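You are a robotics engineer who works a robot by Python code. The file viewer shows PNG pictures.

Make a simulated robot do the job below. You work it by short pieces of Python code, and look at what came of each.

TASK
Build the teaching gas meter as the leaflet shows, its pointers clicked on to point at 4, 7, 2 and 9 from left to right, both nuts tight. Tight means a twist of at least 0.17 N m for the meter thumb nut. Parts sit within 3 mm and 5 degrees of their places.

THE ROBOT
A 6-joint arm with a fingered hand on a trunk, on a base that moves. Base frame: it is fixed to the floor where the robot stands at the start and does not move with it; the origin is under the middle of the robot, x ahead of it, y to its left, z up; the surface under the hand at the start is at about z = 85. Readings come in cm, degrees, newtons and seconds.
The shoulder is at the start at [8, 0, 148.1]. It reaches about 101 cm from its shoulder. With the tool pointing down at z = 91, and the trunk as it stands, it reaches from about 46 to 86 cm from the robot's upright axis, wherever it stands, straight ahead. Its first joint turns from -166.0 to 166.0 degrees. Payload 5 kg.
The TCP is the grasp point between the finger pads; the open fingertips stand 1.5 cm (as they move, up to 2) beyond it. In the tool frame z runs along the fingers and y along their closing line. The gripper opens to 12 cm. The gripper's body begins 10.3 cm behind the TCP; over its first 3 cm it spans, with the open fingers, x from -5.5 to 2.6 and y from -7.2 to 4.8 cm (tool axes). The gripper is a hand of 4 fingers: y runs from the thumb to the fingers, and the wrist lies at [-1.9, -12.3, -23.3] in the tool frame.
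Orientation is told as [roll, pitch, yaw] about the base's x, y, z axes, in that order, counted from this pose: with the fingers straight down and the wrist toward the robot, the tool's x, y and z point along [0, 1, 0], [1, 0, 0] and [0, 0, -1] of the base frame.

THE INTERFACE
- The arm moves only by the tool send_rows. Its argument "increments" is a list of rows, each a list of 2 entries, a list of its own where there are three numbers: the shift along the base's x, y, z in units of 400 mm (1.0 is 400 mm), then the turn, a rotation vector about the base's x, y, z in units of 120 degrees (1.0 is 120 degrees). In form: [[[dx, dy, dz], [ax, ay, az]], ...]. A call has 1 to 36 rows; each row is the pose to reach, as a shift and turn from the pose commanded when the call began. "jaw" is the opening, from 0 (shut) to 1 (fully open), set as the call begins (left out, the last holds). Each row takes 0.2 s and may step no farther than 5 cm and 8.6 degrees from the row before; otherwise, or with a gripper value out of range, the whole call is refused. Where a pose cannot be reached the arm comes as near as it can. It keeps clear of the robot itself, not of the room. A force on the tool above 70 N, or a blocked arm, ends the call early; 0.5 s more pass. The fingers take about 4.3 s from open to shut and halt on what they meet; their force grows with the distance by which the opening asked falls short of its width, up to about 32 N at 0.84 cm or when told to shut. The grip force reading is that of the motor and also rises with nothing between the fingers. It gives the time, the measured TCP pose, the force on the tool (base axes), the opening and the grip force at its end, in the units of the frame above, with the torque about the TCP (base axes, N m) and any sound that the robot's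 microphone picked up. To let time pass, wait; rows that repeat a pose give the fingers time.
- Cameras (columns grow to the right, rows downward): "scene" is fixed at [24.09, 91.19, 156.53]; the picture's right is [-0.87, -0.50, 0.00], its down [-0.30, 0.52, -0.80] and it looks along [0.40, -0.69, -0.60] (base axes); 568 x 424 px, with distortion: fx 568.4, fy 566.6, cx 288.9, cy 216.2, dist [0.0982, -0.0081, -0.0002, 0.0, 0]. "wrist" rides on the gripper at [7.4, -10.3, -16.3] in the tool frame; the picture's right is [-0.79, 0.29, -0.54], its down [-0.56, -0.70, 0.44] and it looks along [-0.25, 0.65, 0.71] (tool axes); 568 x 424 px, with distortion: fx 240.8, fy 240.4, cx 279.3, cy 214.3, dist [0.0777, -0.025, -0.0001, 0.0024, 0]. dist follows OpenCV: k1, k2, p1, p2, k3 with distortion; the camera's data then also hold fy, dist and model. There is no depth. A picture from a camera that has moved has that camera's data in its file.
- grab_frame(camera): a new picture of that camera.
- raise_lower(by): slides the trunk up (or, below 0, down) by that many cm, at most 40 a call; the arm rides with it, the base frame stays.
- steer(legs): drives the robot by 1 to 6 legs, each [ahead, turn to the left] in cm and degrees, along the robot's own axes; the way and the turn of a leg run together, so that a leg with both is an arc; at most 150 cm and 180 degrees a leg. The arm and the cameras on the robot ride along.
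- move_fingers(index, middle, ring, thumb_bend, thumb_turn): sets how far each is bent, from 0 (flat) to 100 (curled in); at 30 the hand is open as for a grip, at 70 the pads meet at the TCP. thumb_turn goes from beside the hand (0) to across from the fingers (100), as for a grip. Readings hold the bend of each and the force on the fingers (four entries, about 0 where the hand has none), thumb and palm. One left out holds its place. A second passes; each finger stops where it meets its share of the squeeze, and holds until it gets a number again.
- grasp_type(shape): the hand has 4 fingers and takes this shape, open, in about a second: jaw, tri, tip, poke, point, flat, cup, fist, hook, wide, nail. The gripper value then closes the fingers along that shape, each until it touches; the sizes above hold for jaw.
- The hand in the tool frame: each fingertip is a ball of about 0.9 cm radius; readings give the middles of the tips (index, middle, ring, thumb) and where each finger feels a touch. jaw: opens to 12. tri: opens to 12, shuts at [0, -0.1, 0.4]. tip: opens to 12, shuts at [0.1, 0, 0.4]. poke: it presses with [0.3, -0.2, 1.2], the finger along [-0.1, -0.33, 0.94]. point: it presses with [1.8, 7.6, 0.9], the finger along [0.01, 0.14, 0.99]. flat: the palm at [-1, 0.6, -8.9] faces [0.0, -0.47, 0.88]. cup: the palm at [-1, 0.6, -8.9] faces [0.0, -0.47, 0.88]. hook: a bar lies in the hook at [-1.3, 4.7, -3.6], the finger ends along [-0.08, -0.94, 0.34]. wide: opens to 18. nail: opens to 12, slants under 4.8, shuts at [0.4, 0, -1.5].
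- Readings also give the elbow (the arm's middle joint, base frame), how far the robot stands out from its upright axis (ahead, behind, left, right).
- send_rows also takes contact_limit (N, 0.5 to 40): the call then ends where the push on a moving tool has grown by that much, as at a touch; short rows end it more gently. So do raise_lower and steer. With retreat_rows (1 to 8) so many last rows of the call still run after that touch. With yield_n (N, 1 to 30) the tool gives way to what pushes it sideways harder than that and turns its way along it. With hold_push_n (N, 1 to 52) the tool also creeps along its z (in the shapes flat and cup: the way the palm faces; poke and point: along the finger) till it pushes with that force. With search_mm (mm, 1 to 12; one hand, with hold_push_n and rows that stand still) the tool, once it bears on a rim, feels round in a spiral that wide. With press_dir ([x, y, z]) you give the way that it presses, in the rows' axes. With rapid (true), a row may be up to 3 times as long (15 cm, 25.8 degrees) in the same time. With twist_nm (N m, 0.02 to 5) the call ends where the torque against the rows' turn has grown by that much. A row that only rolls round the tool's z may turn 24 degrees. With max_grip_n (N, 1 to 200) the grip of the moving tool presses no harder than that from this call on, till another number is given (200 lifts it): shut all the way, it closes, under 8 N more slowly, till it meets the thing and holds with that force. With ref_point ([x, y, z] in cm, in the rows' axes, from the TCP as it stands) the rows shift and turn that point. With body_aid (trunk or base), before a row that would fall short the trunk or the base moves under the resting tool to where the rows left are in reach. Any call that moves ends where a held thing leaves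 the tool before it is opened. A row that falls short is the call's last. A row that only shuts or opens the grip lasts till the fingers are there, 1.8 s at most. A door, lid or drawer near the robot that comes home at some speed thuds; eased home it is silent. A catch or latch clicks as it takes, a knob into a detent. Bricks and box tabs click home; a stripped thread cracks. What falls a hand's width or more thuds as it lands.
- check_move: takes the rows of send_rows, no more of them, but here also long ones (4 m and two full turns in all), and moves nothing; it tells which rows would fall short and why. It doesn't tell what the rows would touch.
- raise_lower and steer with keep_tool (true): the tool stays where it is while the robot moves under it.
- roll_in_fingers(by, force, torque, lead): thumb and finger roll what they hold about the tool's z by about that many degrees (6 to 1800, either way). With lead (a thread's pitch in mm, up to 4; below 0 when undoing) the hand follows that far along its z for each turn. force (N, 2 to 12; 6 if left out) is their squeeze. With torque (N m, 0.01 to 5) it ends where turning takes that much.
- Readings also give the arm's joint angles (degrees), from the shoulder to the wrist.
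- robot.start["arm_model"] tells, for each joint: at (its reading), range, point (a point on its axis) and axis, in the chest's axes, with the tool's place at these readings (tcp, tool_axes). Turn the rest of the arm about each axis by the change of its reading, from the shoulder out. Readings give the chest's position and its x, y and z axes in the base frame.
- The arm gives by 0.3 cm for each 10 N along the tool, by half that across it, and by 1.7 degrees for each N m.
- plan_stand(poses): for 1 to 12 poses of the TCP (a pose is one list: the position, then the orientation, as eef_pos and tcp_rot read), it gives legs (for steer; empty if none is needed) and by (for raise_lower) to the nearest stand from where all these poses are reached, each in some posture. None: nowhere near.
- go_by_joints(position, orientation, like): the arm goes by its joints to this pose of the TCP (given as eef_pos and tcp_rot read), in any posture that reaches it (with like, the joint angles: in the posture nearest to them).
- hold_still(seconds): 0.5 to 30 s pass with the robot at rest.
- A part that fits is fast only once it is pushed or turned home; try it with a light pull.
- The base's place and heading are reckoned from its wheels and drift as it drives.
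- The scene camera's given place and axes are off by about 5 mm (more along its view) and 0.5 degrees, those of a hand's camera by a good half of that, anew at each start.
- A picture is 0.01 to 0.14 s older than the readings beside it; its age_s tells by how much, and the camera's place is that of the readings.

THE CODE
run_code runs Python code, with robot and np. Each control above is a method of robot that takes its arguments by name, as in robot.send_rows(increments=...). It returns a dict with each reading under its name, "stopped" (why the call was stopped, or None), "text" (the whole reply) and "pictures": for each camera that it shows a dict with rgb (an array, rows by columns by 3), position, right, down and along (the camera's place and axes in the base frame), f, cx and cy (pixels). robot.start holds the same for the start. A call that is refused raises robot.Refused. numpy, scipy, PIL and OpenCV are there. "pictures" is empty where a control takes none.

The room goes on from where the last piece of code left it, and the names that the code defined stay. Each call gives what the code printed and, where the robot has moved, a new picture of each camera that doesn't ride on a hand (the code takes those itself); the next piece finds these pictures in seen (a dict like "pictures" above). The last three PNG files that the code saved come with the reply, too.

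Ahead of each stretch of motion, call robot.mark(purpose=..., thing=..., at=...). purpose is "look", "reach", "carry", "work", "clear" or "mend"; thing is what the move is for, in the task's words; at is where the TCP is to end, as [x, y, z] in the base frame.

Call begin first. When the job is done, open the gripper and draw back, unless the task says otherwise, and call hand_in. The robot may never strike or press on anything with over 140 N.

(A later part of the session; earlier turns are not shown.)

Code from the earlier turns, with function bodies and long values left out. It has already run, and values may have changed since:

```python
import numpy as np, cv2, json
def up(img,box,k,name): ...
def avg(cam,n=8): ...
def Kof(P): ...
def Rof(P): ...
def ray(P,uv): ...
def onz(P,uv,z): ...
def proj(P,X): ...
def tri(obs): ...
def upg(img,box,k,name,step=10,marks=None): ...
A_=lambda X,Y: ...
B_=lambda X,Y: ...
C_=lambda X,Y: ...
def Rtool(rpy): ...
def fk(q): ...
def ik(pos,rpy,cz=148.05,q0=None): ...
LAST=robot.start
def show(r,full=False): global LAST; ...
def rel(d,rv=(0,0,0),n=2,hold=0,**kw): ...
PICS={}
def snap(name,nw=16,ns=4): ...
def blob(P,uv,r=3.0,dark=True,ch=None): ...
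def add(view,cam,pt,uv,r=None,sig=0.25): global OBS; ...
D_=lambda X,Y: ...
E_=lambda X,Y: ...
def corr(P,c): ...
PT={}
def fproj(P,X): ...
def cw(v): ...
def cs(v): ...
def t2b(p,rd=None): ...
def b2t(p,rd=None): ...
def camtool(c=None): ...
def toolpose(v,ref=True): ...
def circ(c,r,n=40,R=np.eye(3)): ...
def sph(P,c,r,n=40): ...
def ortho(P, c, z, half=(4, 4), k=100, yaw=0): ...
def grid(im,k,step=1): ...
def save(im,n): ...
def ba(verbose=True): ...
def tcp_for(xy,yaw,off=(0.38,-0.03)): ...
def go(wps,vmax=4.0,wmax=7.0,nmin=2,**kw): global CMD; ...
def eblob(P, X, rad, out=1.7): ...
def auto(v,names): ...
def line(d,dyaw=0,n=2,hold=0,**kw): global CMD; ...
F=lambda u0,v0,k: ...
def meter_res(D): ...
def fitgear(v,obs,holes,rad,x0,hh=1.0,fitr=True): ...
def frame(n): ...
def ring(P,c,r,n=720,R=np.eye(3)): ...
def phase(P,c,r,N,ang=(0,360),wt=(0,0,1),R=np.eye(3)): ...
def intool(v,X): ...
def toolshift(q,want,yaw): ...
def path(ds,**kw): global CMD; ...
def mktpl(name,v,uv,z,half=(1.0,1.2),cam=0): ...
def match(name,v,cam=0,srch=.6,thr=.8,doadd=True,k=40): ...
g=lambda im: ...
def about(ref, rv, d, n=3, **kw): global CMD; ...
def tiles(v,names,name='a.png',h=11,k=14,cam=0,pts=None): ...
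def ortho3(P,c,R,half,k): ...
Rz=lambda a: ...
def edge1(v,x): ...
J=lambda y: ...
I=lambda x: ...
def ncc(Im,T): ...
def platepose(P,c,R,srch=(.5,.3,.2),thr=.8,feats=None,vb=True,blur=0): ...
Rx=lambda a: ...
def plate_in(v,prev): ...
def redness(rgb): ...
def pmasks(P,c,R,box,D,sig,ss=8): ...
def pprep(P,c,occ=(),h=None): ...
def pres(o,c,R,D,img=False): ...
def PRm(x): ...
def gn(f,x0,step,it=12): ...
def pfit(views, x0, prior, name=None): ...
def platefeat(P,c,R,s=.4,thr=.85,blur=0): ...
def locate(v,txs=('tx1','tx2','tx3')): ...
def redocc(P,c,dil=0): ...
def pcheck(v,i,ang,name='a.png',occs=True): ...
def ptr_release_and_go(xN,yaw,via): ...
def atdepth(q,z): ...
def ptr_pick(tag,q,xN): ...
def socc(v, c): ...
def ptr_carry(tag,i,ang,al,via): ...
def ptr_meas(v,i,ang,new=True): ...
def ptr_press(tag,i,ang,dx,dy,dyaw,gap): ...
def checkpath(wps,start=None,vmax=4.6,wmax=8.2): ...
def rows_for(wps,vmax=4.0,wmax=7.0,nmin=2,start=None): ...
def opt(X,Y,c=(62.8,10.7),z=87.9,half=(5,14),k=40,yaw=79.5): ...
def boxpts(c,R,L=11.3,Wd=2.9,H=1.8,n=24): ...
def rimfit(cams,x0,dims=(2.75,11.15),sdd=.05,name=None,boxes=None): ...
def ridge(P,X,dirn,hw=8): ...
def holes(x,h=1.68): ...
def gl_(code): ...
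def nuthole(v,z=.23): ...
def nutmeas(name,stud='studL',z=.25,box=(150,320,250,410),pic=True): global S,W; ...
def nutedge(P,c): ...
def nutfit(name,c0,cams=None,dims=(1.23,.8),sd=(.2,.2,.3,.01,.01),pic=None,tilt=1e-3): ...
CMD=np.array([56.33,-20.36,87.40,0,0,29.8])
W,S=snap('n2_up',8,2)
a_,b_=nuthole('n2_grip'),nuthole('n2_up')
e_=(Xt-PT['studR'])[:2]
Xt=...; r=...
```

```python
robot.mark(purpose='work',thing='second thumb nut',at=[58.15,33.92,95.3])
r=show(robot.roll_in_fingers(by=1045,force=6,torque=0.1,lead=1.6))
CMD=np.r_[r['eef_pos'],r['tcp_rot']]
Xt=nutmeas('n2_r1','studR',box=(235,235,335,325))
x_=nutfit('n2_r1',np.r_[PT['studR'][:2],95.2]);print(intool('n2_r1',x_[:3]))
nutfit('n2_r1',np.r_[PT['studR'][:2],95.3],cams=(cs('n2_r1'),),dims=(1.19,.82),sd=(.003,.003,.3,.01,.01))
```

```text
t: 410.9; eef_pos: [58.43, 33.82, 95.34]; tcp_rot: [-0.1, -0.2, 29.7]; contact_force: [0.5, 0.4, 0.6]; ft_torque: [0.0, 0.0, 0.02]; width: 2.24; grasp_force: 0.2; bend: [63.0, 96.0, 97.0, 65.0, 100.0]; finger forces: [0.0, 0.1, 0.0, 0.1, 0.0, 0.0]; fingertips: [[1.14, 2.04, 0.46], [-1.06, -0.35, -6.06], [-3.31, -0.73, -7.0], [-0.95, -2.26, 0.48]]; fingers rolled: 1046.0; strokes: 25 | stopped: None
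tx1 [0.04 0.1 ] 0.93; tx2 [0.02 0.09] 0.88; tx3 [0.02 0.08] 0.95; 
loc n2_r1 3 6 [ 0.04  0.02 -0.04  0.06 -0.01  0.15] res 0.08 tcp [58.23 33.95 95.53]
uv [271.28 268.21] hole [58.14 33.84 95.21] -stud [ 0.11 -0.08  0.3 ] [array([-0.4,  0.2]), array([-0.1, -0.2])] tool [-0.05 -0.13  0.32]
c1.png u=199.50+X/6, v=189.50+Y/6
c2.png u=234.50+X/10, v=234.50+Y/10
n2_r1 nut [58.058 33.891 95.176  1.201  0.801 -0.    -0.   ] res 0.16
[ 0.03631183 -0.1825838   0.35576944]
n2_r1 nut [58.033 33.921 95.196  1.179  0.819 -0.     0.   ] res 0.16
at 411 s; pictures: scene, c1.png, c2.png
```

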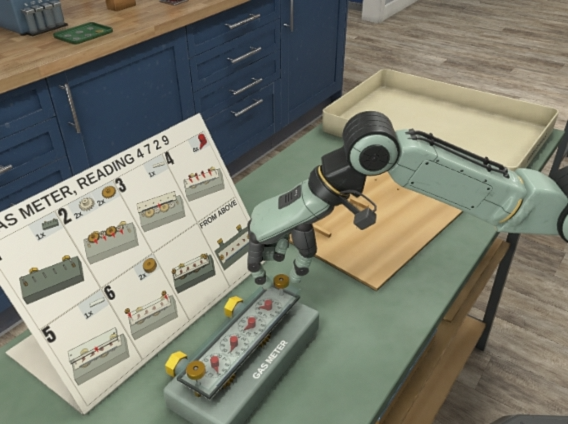

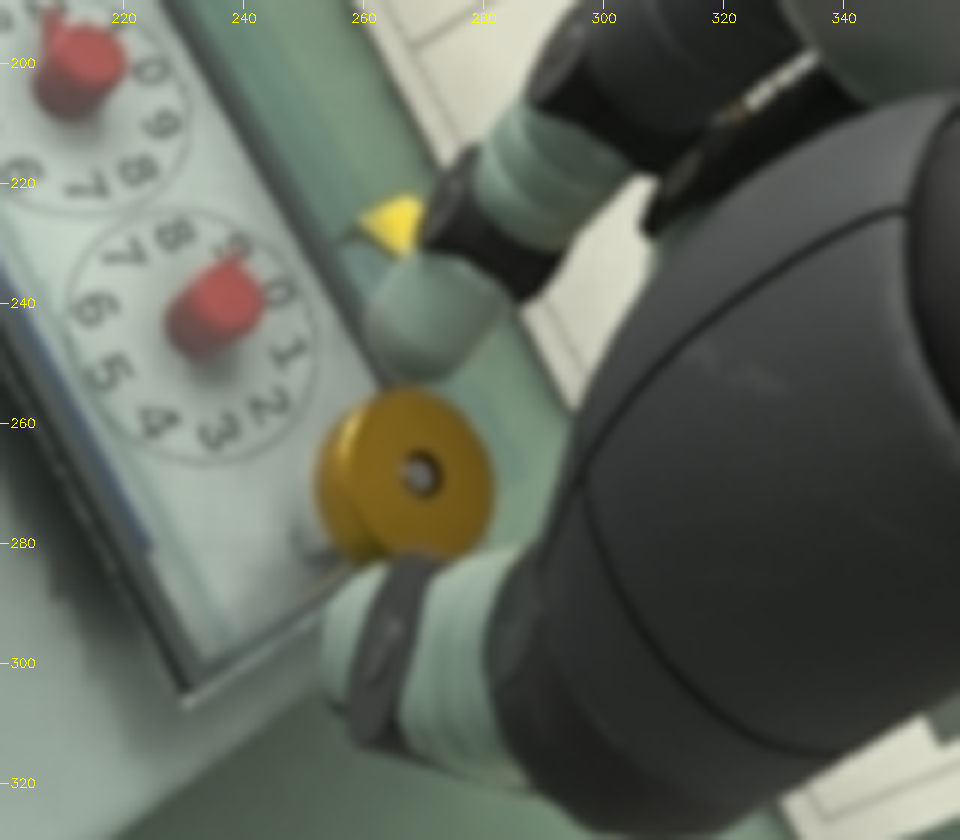

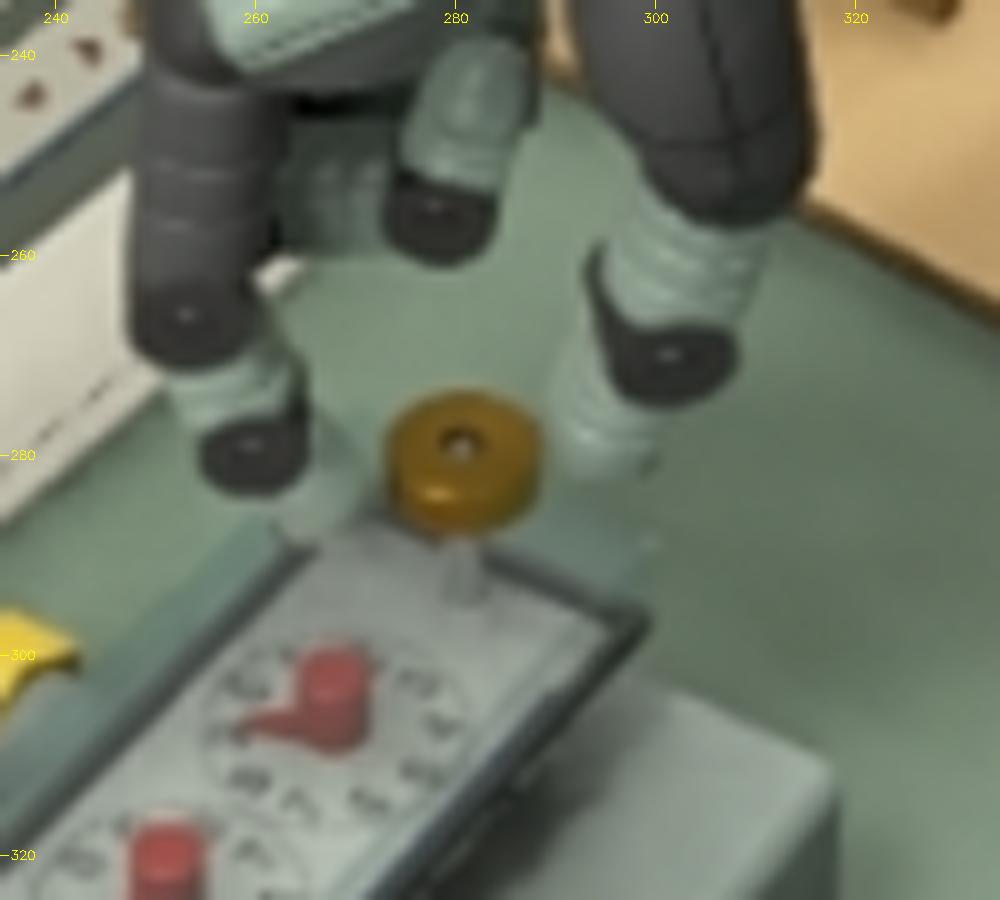

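```python
d_=toolshift([0.04,-0.18],[0.03,-0.02],29.7)
r=path([[d_[0]*.6,d_[1]*.6,-.02,0],[d_[0],d_[1],-.05,0]],jaw=3.2/12)
r=path([[0,0,0,0]]*3,jaw=0,max_grip_n=22)
W,S=snap('n2_g2');locate('n2_g2');print(intool('n2_g2',np.r_[PT['studR'][:2],95.19]))
upg(W['rgb'],(200,190,360,330),6,'c1.png',20);upg(S['rgb'],(235,235,335,325),10,'c2.png',20)
for y_ in (-10,-25,-40): print(ik([58.1,33.9,95.3],[0,0,y_])[1:])
```

```text
t: 411.8; eef_pos: [58.15, 33.92, 95.36]; tcp_rot: [-0.1, -0.2, 29.7]; contact_force: [0.2, -0.9, 0.1]; ft_torque: [-0.02, -0.05, 0.0]; width: 3.33; grasp_force: 0.1; bend: [59.0, 93.0, 95.0, 59.0, 100.0]; finger forces: [0.2, 0.0, 0.0, 0.1, 0.0, 0.0]; fingertips: [[0.14, 2.58, 0.48], [-1.07, -0.43, -5.52], [-3.34, -0.84, -6.5], [-0.06, -2.66, 0.29]]; joints allow a turn about the tool's z of: [100.0, -130.0] | stopped: None
cmd [58.29 33.75 95.29 -0.1  -0.2  29.7 ] meas-cmd [-0.14  0.17  0.07  0.    0.    0.  ]
t: 413.7; eef_pos: [58.14, 33.94, 95.35]; tcp_rot: [-0.1, -0.3, 29.7]; contact_force: [0.8, 0.5, 1.4]; mean force: [-0.02, 0.53, 0.65]; ft_torque: [0.02, -0.02, -0.01]; width: 2.18; grasp_force: 9.5; bend: [63.0, 100.0, 100.0, 63.0, 100.0]; finger forces: [10.4, 0.0, 0.0, 0.1, 9.1, 0.1]; fingertips: [[0.2, 1.84, 0.41], [-1.08, -0.47, -6.87], [-3.27, -0.69, -7.57], [0.03, -1.94, 0.36]]; touch: [[0.1, 1.44, 0.65], -, -, [-0.15, -1.21, 0.3]]; joints allow a turn about the tool's z of: [100.0, -130.0] | stopped: None
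cmd [58.29 33.75 95.29 -0.1  -0.2  29.7 ] meas-cmd [-0.15  0.19  0.06  0.   -0.1   0.  ]
tx1 [0.12 0.  ] 0.93; tx2 [ 0.1 -0. ] 0.89; tx3 [ 0.11 -0.  ] 0.95; 
loc n2_g2 4 7 [-0.03 -0.02 -0.09  0.03  0.04  0.16] res 0.09 tcp [58.07 33.9  95.5 ]
[ 0.03529489 -0.01882225  0.31240107]
c1.png u=199.50+X/6, v=189.50+Y/6
c2.png u=234.50+X/10, v=234.50+Y/10
(np.float64(7.285340740824322e-09), np.float64(25.939533778683227))
(np.float64(3.741541914850222e-14), np.float64(19.371947035541524))
(np.float64(9.929656078256627e-14), np.float64(12.608915715248386))
at 414 s; pictures: scene, c1.png, c2.png
```

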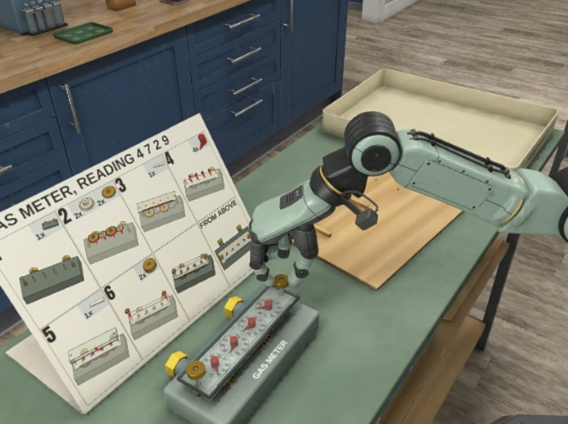

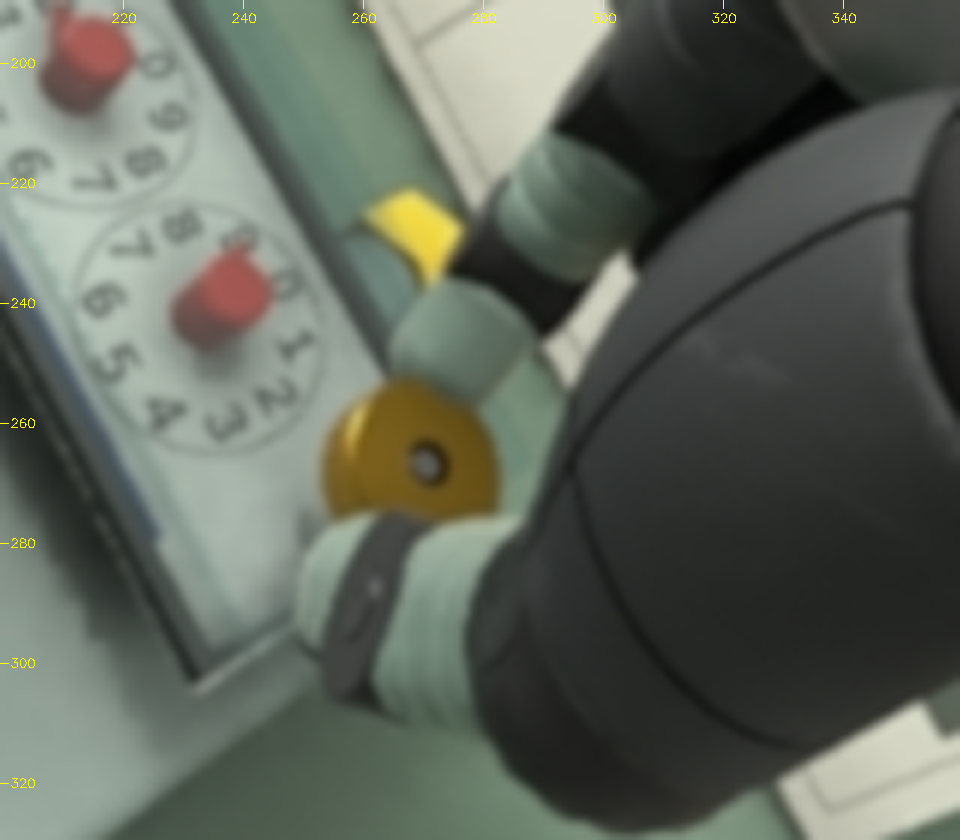

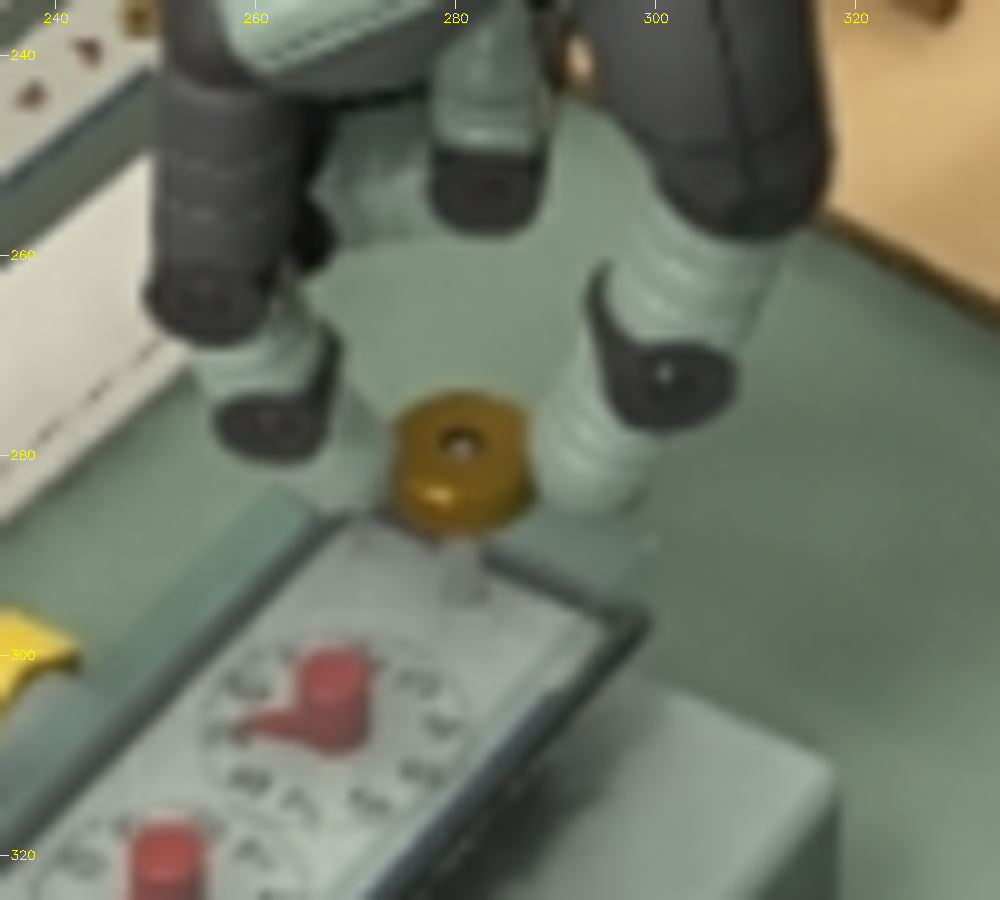

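```python
y0_=LAST['tcp_rot'][2]
r=show(robot.send_rows(increments=[[[0,0,0],[0,0,-1.6*i/120]] for i in range(1,31)],twist_nm=0.25,jaw=0,max_grip_n=22))
CMD=np.r_[r['eef_pos'],r['tcp_rot']];print('turned',CMD[5]-y0_)
W,S=snap('n2_t1');locate('n2_t1');print(intool('n2_t1',np.r_[PT['studR'][:2],95.19]))
upg(W['rgb'],(60,100,360,330),4,'c1.png',20);upg(S['rgb'],(235,235,335,325),10,'c2.png',20)
```

```text
t: 421.6; eef_pos: [58.15, 33.94, 95.31]; tcp_rot: [0.1, -0.2, -17.8]; contact_force: [0.1, -0.7, 1.1]; ft_torque: [0.02, -0.03, 0.22]; width: 2.11; grasp_force: 22.0; bend: [64.0, 100.0, 100.0, 63.0, 100.0]; finger forces: [21.4, 0.0, 0.0, 0.0, 20.3, 0.0]; fingertips: [[0.2, 1.79, 0.44], [-1.01, -0.31, -7.03], [-3.38, -0.57, -7.77], [0.07, -1.91, 0.41]]; touch: [[0.14, 1.23, 0.5], -, -, [0.17, -1.22, 0.34]]; joints allow a turn about the tool's z of: [50.0, -180.0] | stopped: None
turned -47.5
tx1 [0.1  0.13] 0.88; tx2 [0.08 0.13] 0.88; tx3 [0.09 0.13] 0.95; 
loc n2_t1 5 8 [0.09 0.01 0.04 0.17 0.04 0.17] res 0.13 tcp [58.1  33.86 95.45]
[ 0.03503452 -0.07933873  0.25849036]
c1.png u=59.50+X/4, v=99.50+Y/4
c2.png u=234.50+X/10, v=234.50+Y/10
at 422 s; pictures: scene, c1.png, c2.png
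```

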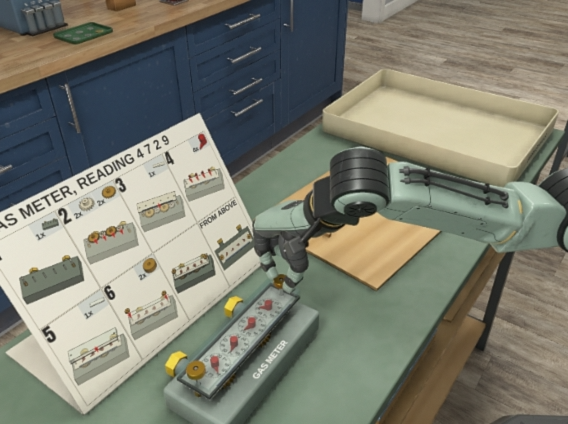

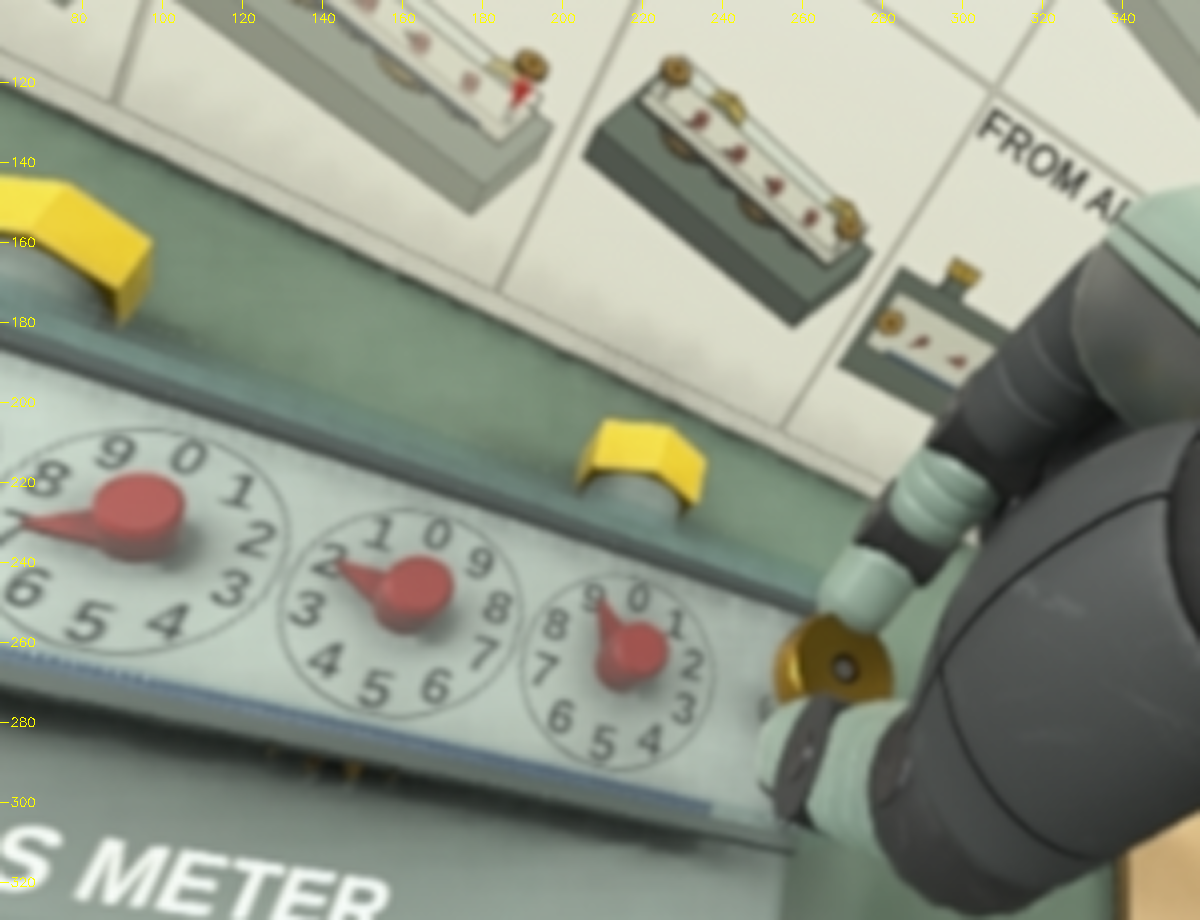

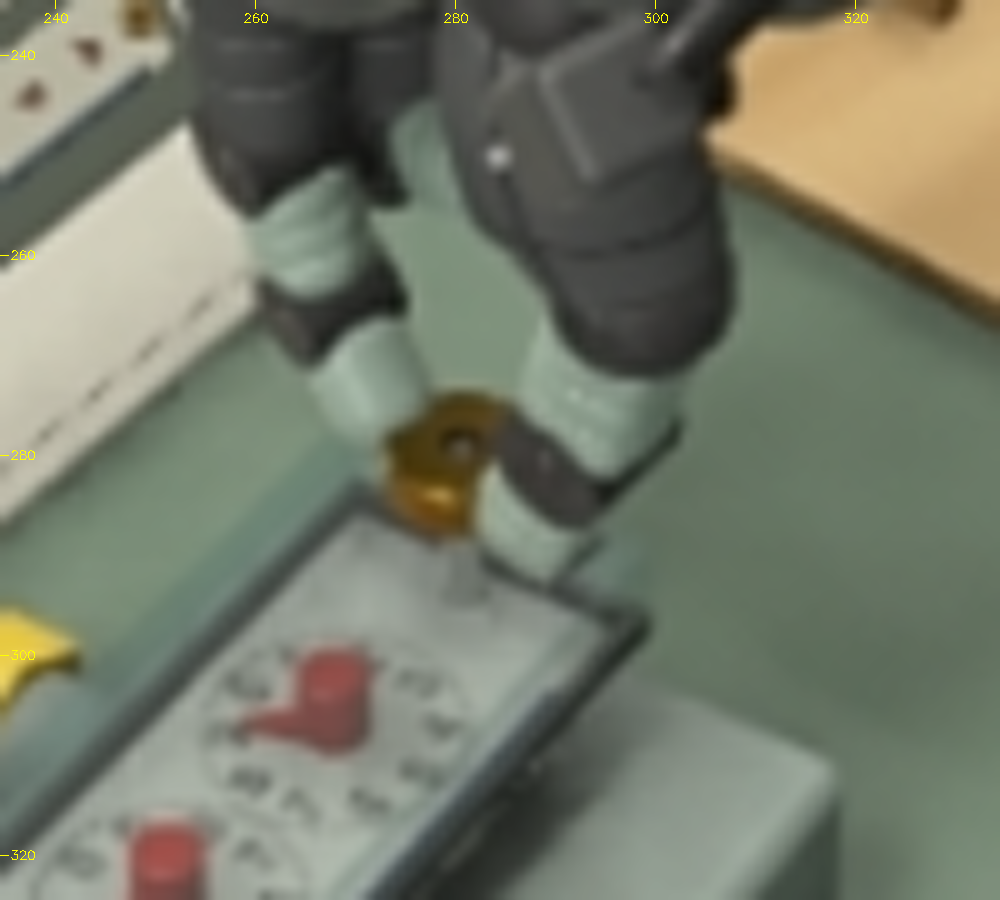

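```python
y0_=LAST['tcp_rot'][2]
r=show(robot.send_rows(increments=[[[0,0,0],[0,0,-1.0*i/120]] for i in range(1,9)],twist_nm=0.07))
CMD=np.r_[r['eef_pos'],r['tcp_rot']];print('turned',CMD[5]-y0_)
W,S=snap('n2_t2')
upg(W['rgb'],(60,100,360,330),4,'c1.png',20);upg(S['rgb'],(235,235,335,325),10,'c2.png',20)
```

```text
t: 424.1; eef_pos: [58.6, 34.14, 95.42]; tcp_rot: [0.2, -0.2, -26.2]; contact_force: [11.6, 3.3, 0.7]; ft_torque: [0.04, -0.01, 0.02]; width: 1.26; grasp_force: 0.1; bend: [70.0, 100.0, 100.0, 74.0, 98.0]; finger forces: [0.0, 0.0, 0.0, 0.0, 0.1, 0.0]; fingertips: [[0.32, 1.04, 0.41], [-1.01, -0.31, -7.03], [-3.38, -0.57, -7.77], [1.25, 0.36, -0.35]]; joints allow a turn about the tool's z of: [40.0, -190.0] | stopped: None
turned -8.399999999999999
c1.png u=59.50+X/4, v=99.50+Y/4
c2.png u=234.50+X/10, v=234.50+Y/10
at 424 s; pictures: scene, c1.png, c2.png
```

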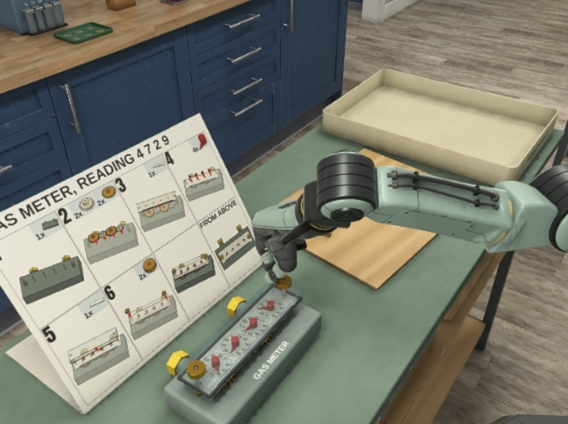

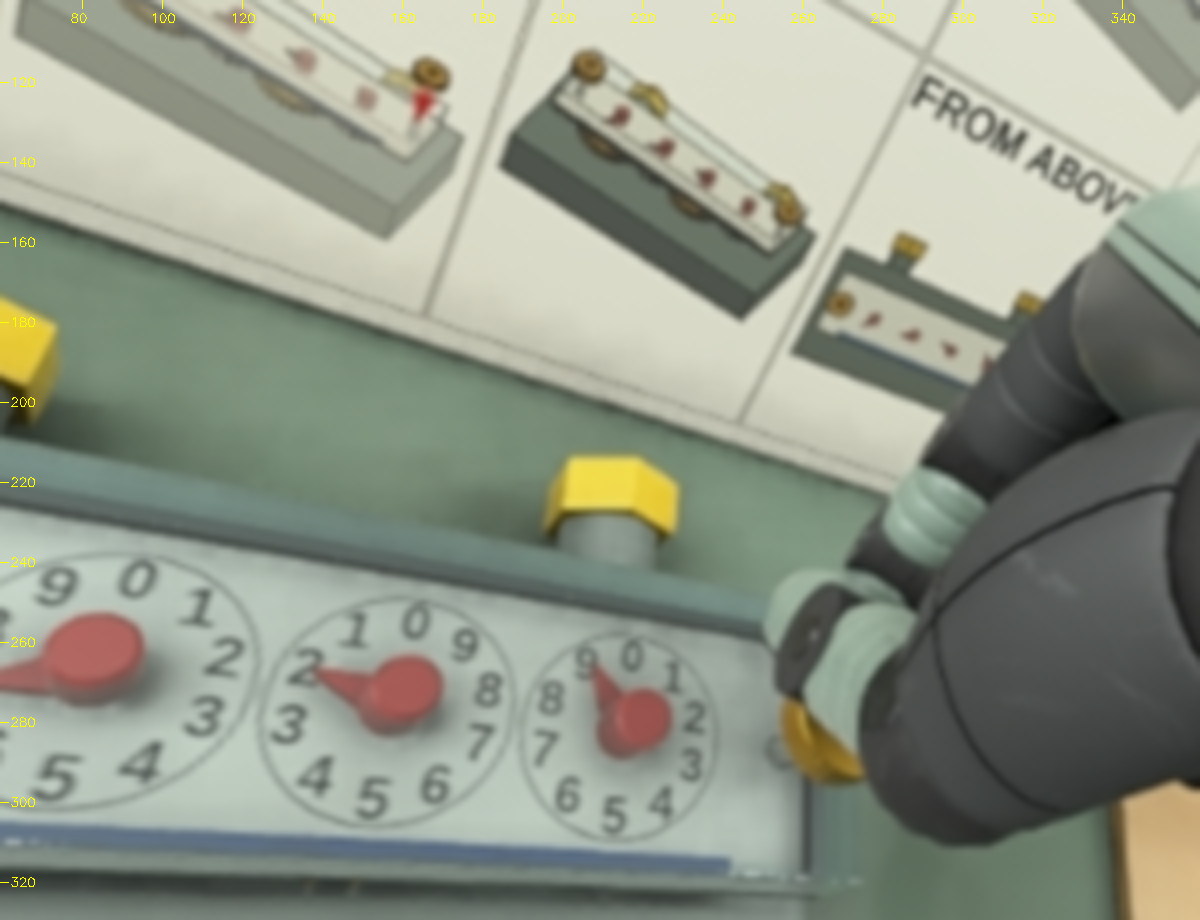

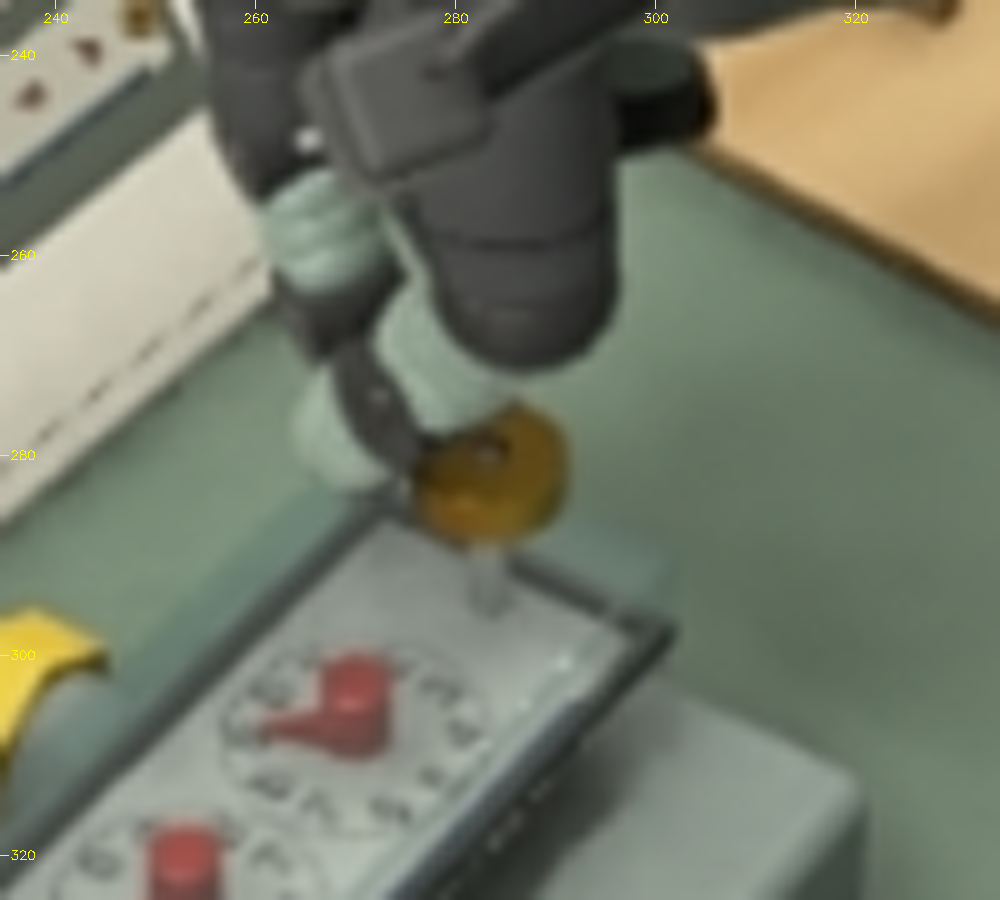

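```python
robot.mark(purpose='mend',thing='second thumb nut',at=[58.2,33.95,95.4])
r=show(robot.hold_still(seconds=0.5))
W,S=snap('n2_slip')
upg(W['rgb'],(0,0,568,424),2,'c1.png',40);upg(S['rgb'],(140,230,340,420),6,'c2.png',20)
upg(PICS['n2_t1'][1]['rgb'],(140,230,340,420),6,'c3.png',20)
```

```text
t: 424.6; eef_pos: [58.59, 34.27, 95.47]; tcp_rot: [0.5, 0.0, -26.0]; contact_force: [10.6, 6.2, 5.1]; mean force: [10.47, 4.36, 3.36]; ft_torque: [0.06, -0.07, -0.06]; width: 0.73; grasp_force: 8.8; bend: [63.0, 93.0, 95.0, 73.0, 99.0]; finger forces: [0.1, 0.1, 0.1, 0.1, 13.4, 0.0]; fingertips: [[0.26, 1.7, 0.56], [-1.22, -0.6, -5.62], [-3.33, -0.8, -6.51], [1.06, 0.41, -0.14]]; touch: [-, -, -, [0.37, -0.18, 0.48]] | stopped: None
c1.png u=-0.50+X/2, v=-0.50+Y/2
c2.png u=139.50+X/6, v=229.50+Y/6
c3.png u=139.50+X/6, v=229.50+Y/6
at 425 s; pictures: scene, c1.png, c2.png, c3.png
```

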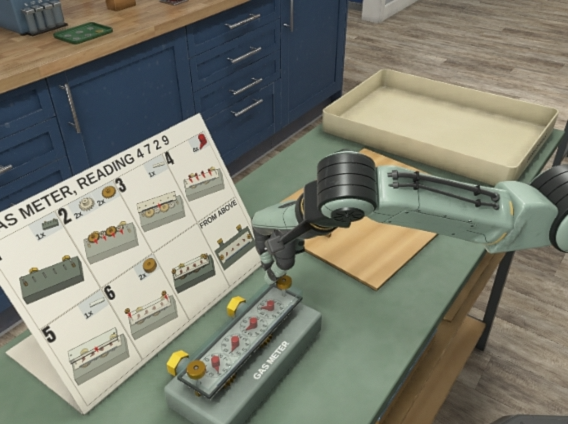

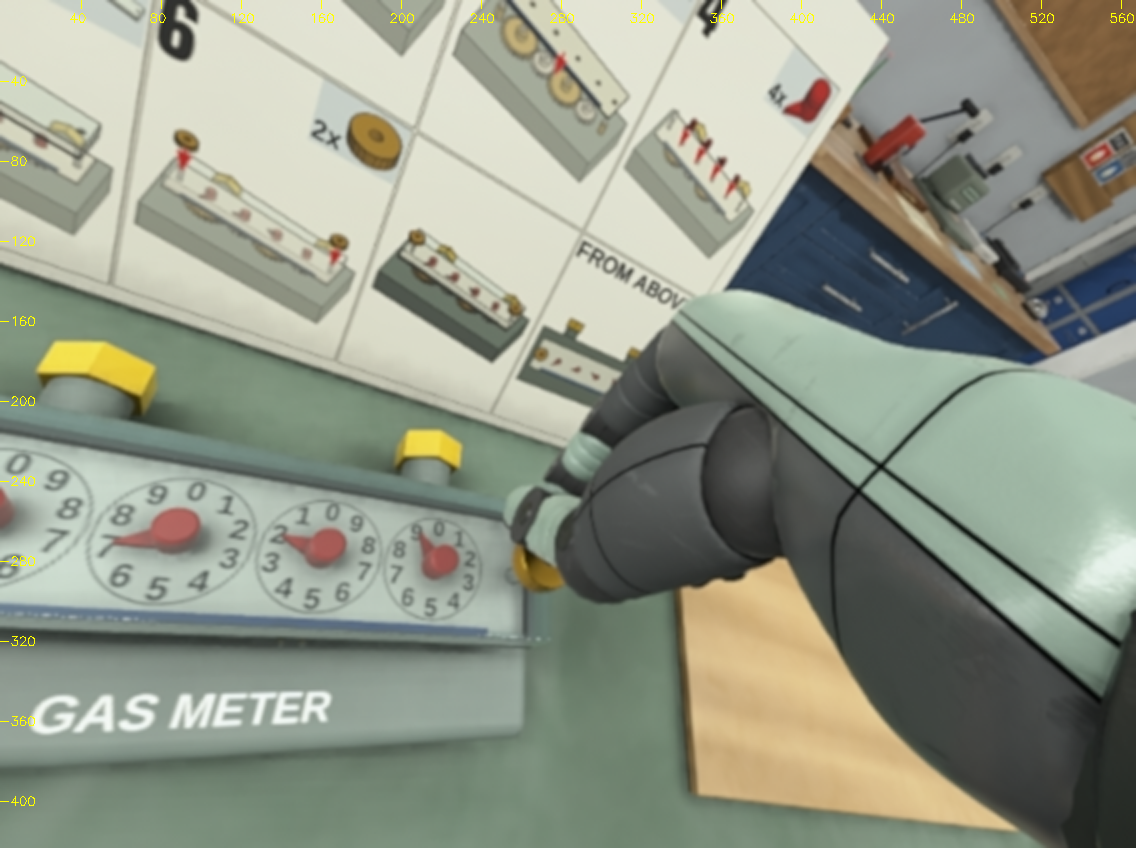

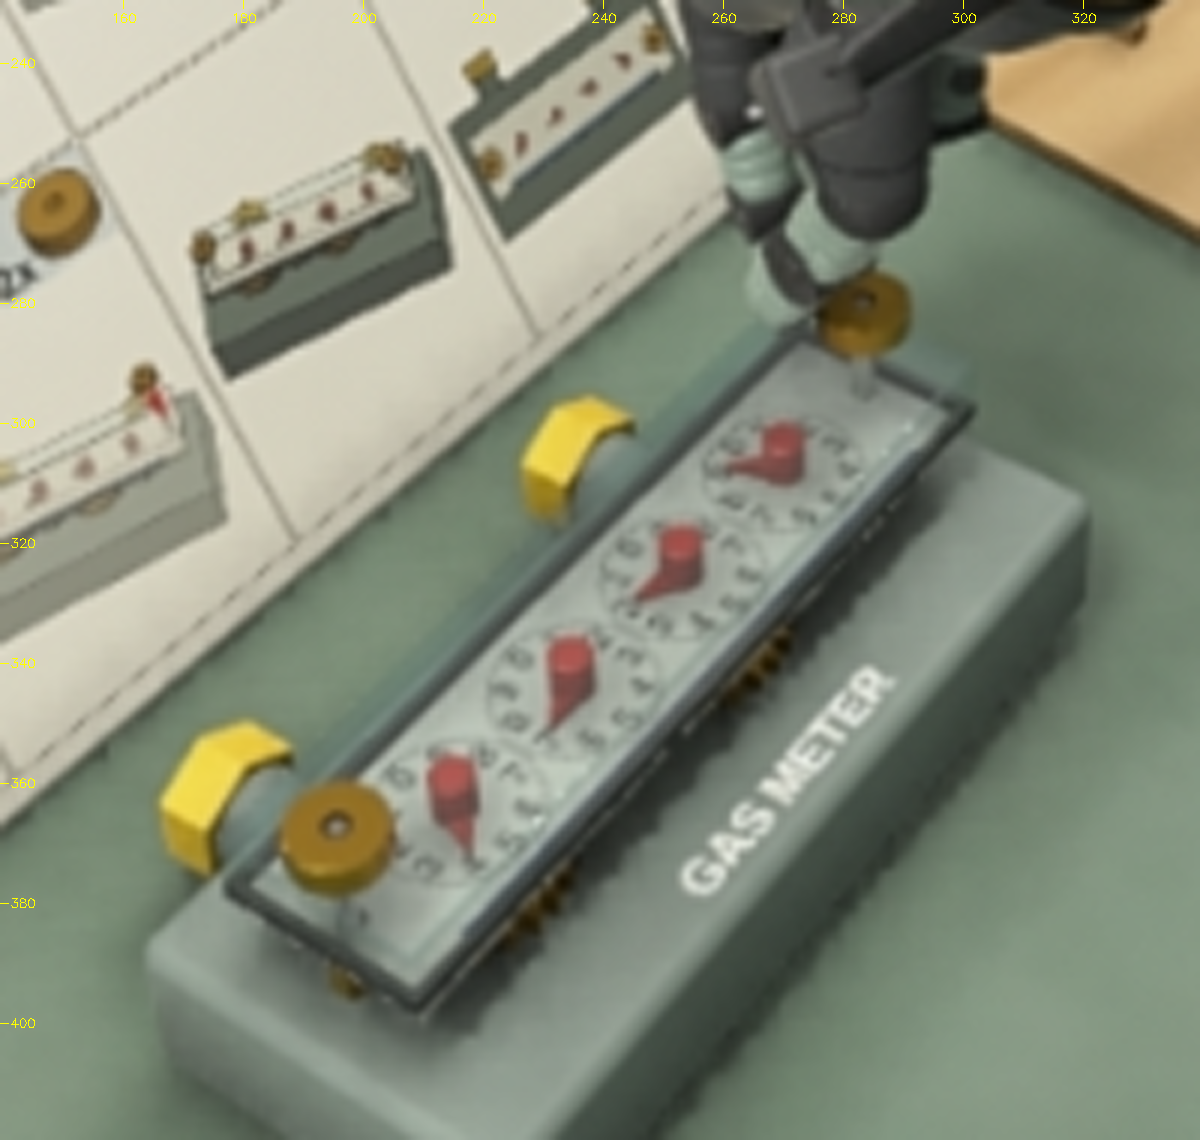

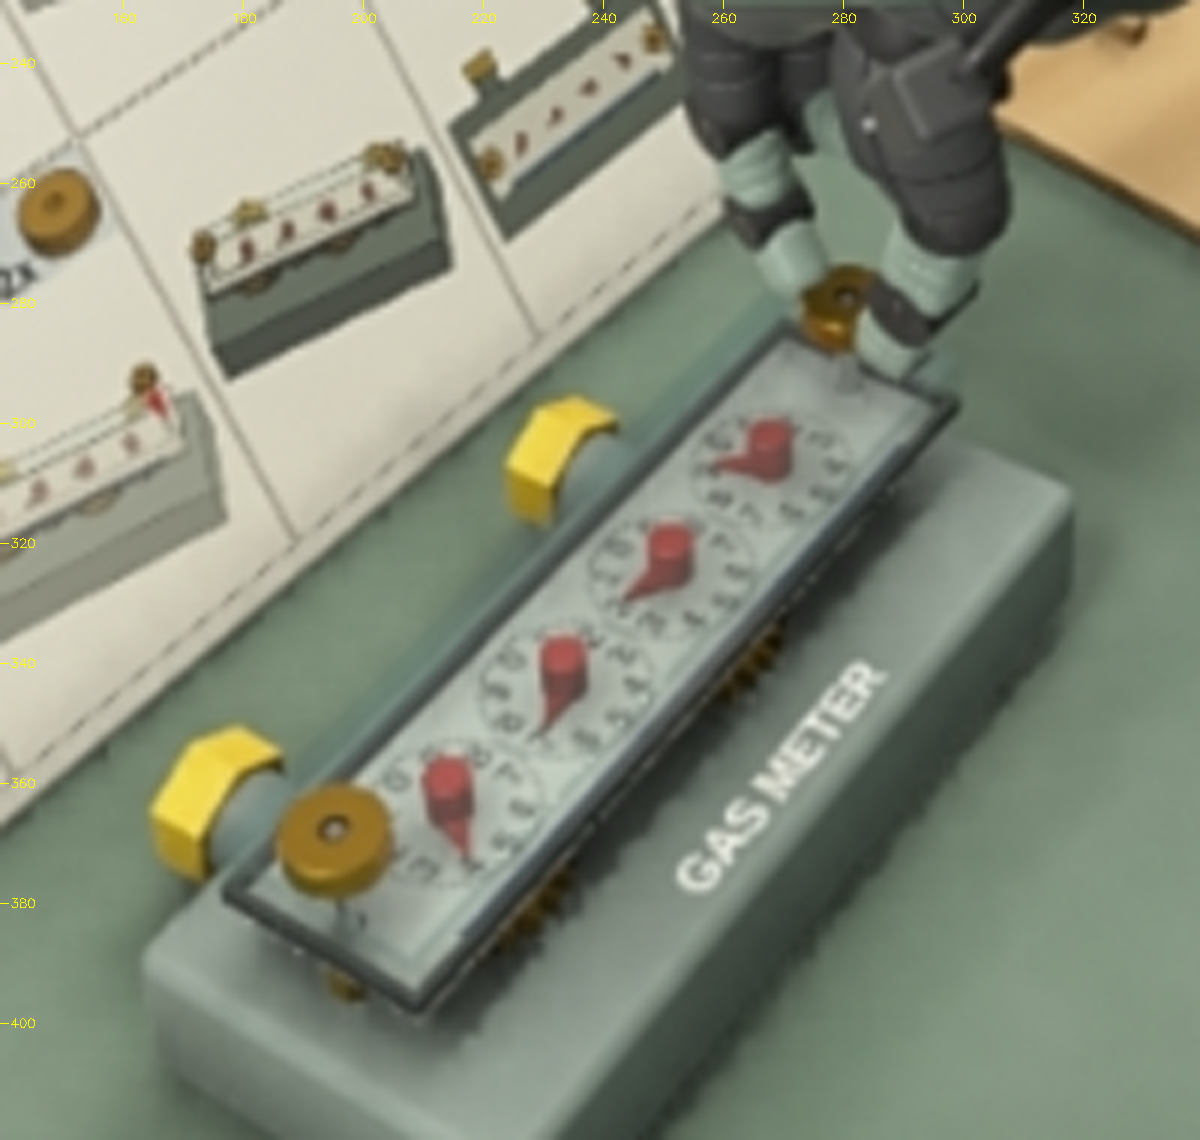

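```python
CMD=np.array([58.15,33.94,95.31,0.1,-0.2,-26.0])
robot.mark(purpose='mend',thing='second thumb nut',at=[59.9,34.1,98.4])
r=path([[.7,.25,.4,0],[1.4,.3,1.1,0],[1.75,.25,2.1,0],[1.75,.2,3.1,0]])
W,S=snap('n2_off')
upg(W['rgb'],(0,0,568,424),2,'c1.png',40);upg(S['rgb'],(140,230,340,420),6,'c2.png',20)
xR=nutfit('n2_off',[57.55,33.8,95.17],cams=(cs('n2_off'),),dims=(1.19,.82),sd=(.5,.5,.003,.01,.01))
xL=nutfit('n2_off',[58.95,54.4,95.17],cams=(cs('n2_off'),),dims=(1.19,.82),sd=(.5,.5,.003,.01,.01))
xJ=nutfit('n2_off',[57.55,33.8,95.17],dims=(1.2,.8),sd=(.5,.5,.1,.01,.01))
print(np.linalg.norm(xR[:2]-xL[:2]),-np.degrees(np.arctan2(*(xL[:2]-xR[:2]))))
```

```text
t: 425.8; eef_pos: [59.77, 34.12, 97.49]; tcp_rot: [0.1, 0.1, -26.5]; contact_force: [0.6, -0.1, -0.3]; ft_torque: [0.03, -0.04, -0.01]; width: 0.4; grasp_force: 0.2; bend: [70.0, 96.0, 98.0, 72.0, 100.0]; finger forces: [0.1, 0.1, 0.1, 0.0, 0.0, 0.0]; fingertips: [[0.21, 1.03, 0.32], [-1.21, -0.38, -6.13], [-3.27, -0.84, -6.92], [0.18, -0.22, 0.21]]; joints allow a turn about the tool's z of: [40.0, -180.0]; stopped in row 4: the held thing left the tool; the commanded pose is now the measured one | stopped: stopped in row 4: the held thing left the tool; the commanded pose is now the measured one
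cmd [ 59.9   34.14  97.49   0.1   -0.2  -26.  ] meas-cmd [-0.13 -0.02  0.    0.    0.3  -0.5 ]
c1.png u=-0.50+X/2, v=-0.50+Y/2
c2.png u=139.50+X/6, v=229.50+Y/6
n2_off nut [57.628 33.874 95.17   1.186  0.824 -0.     0.   ] res 0.16
n2_off nut [59.026 54.397 95.17   1.195  0.825 -0.    -0.   ] res 0.16
n2_off nut [57.691 33.817 95.104  1.252  0.795  0.    -0.   ] res 0.26
20.570531442666834 -3.898176185431793
at 426 s; pictures: scene, c1.png, c2.png
```

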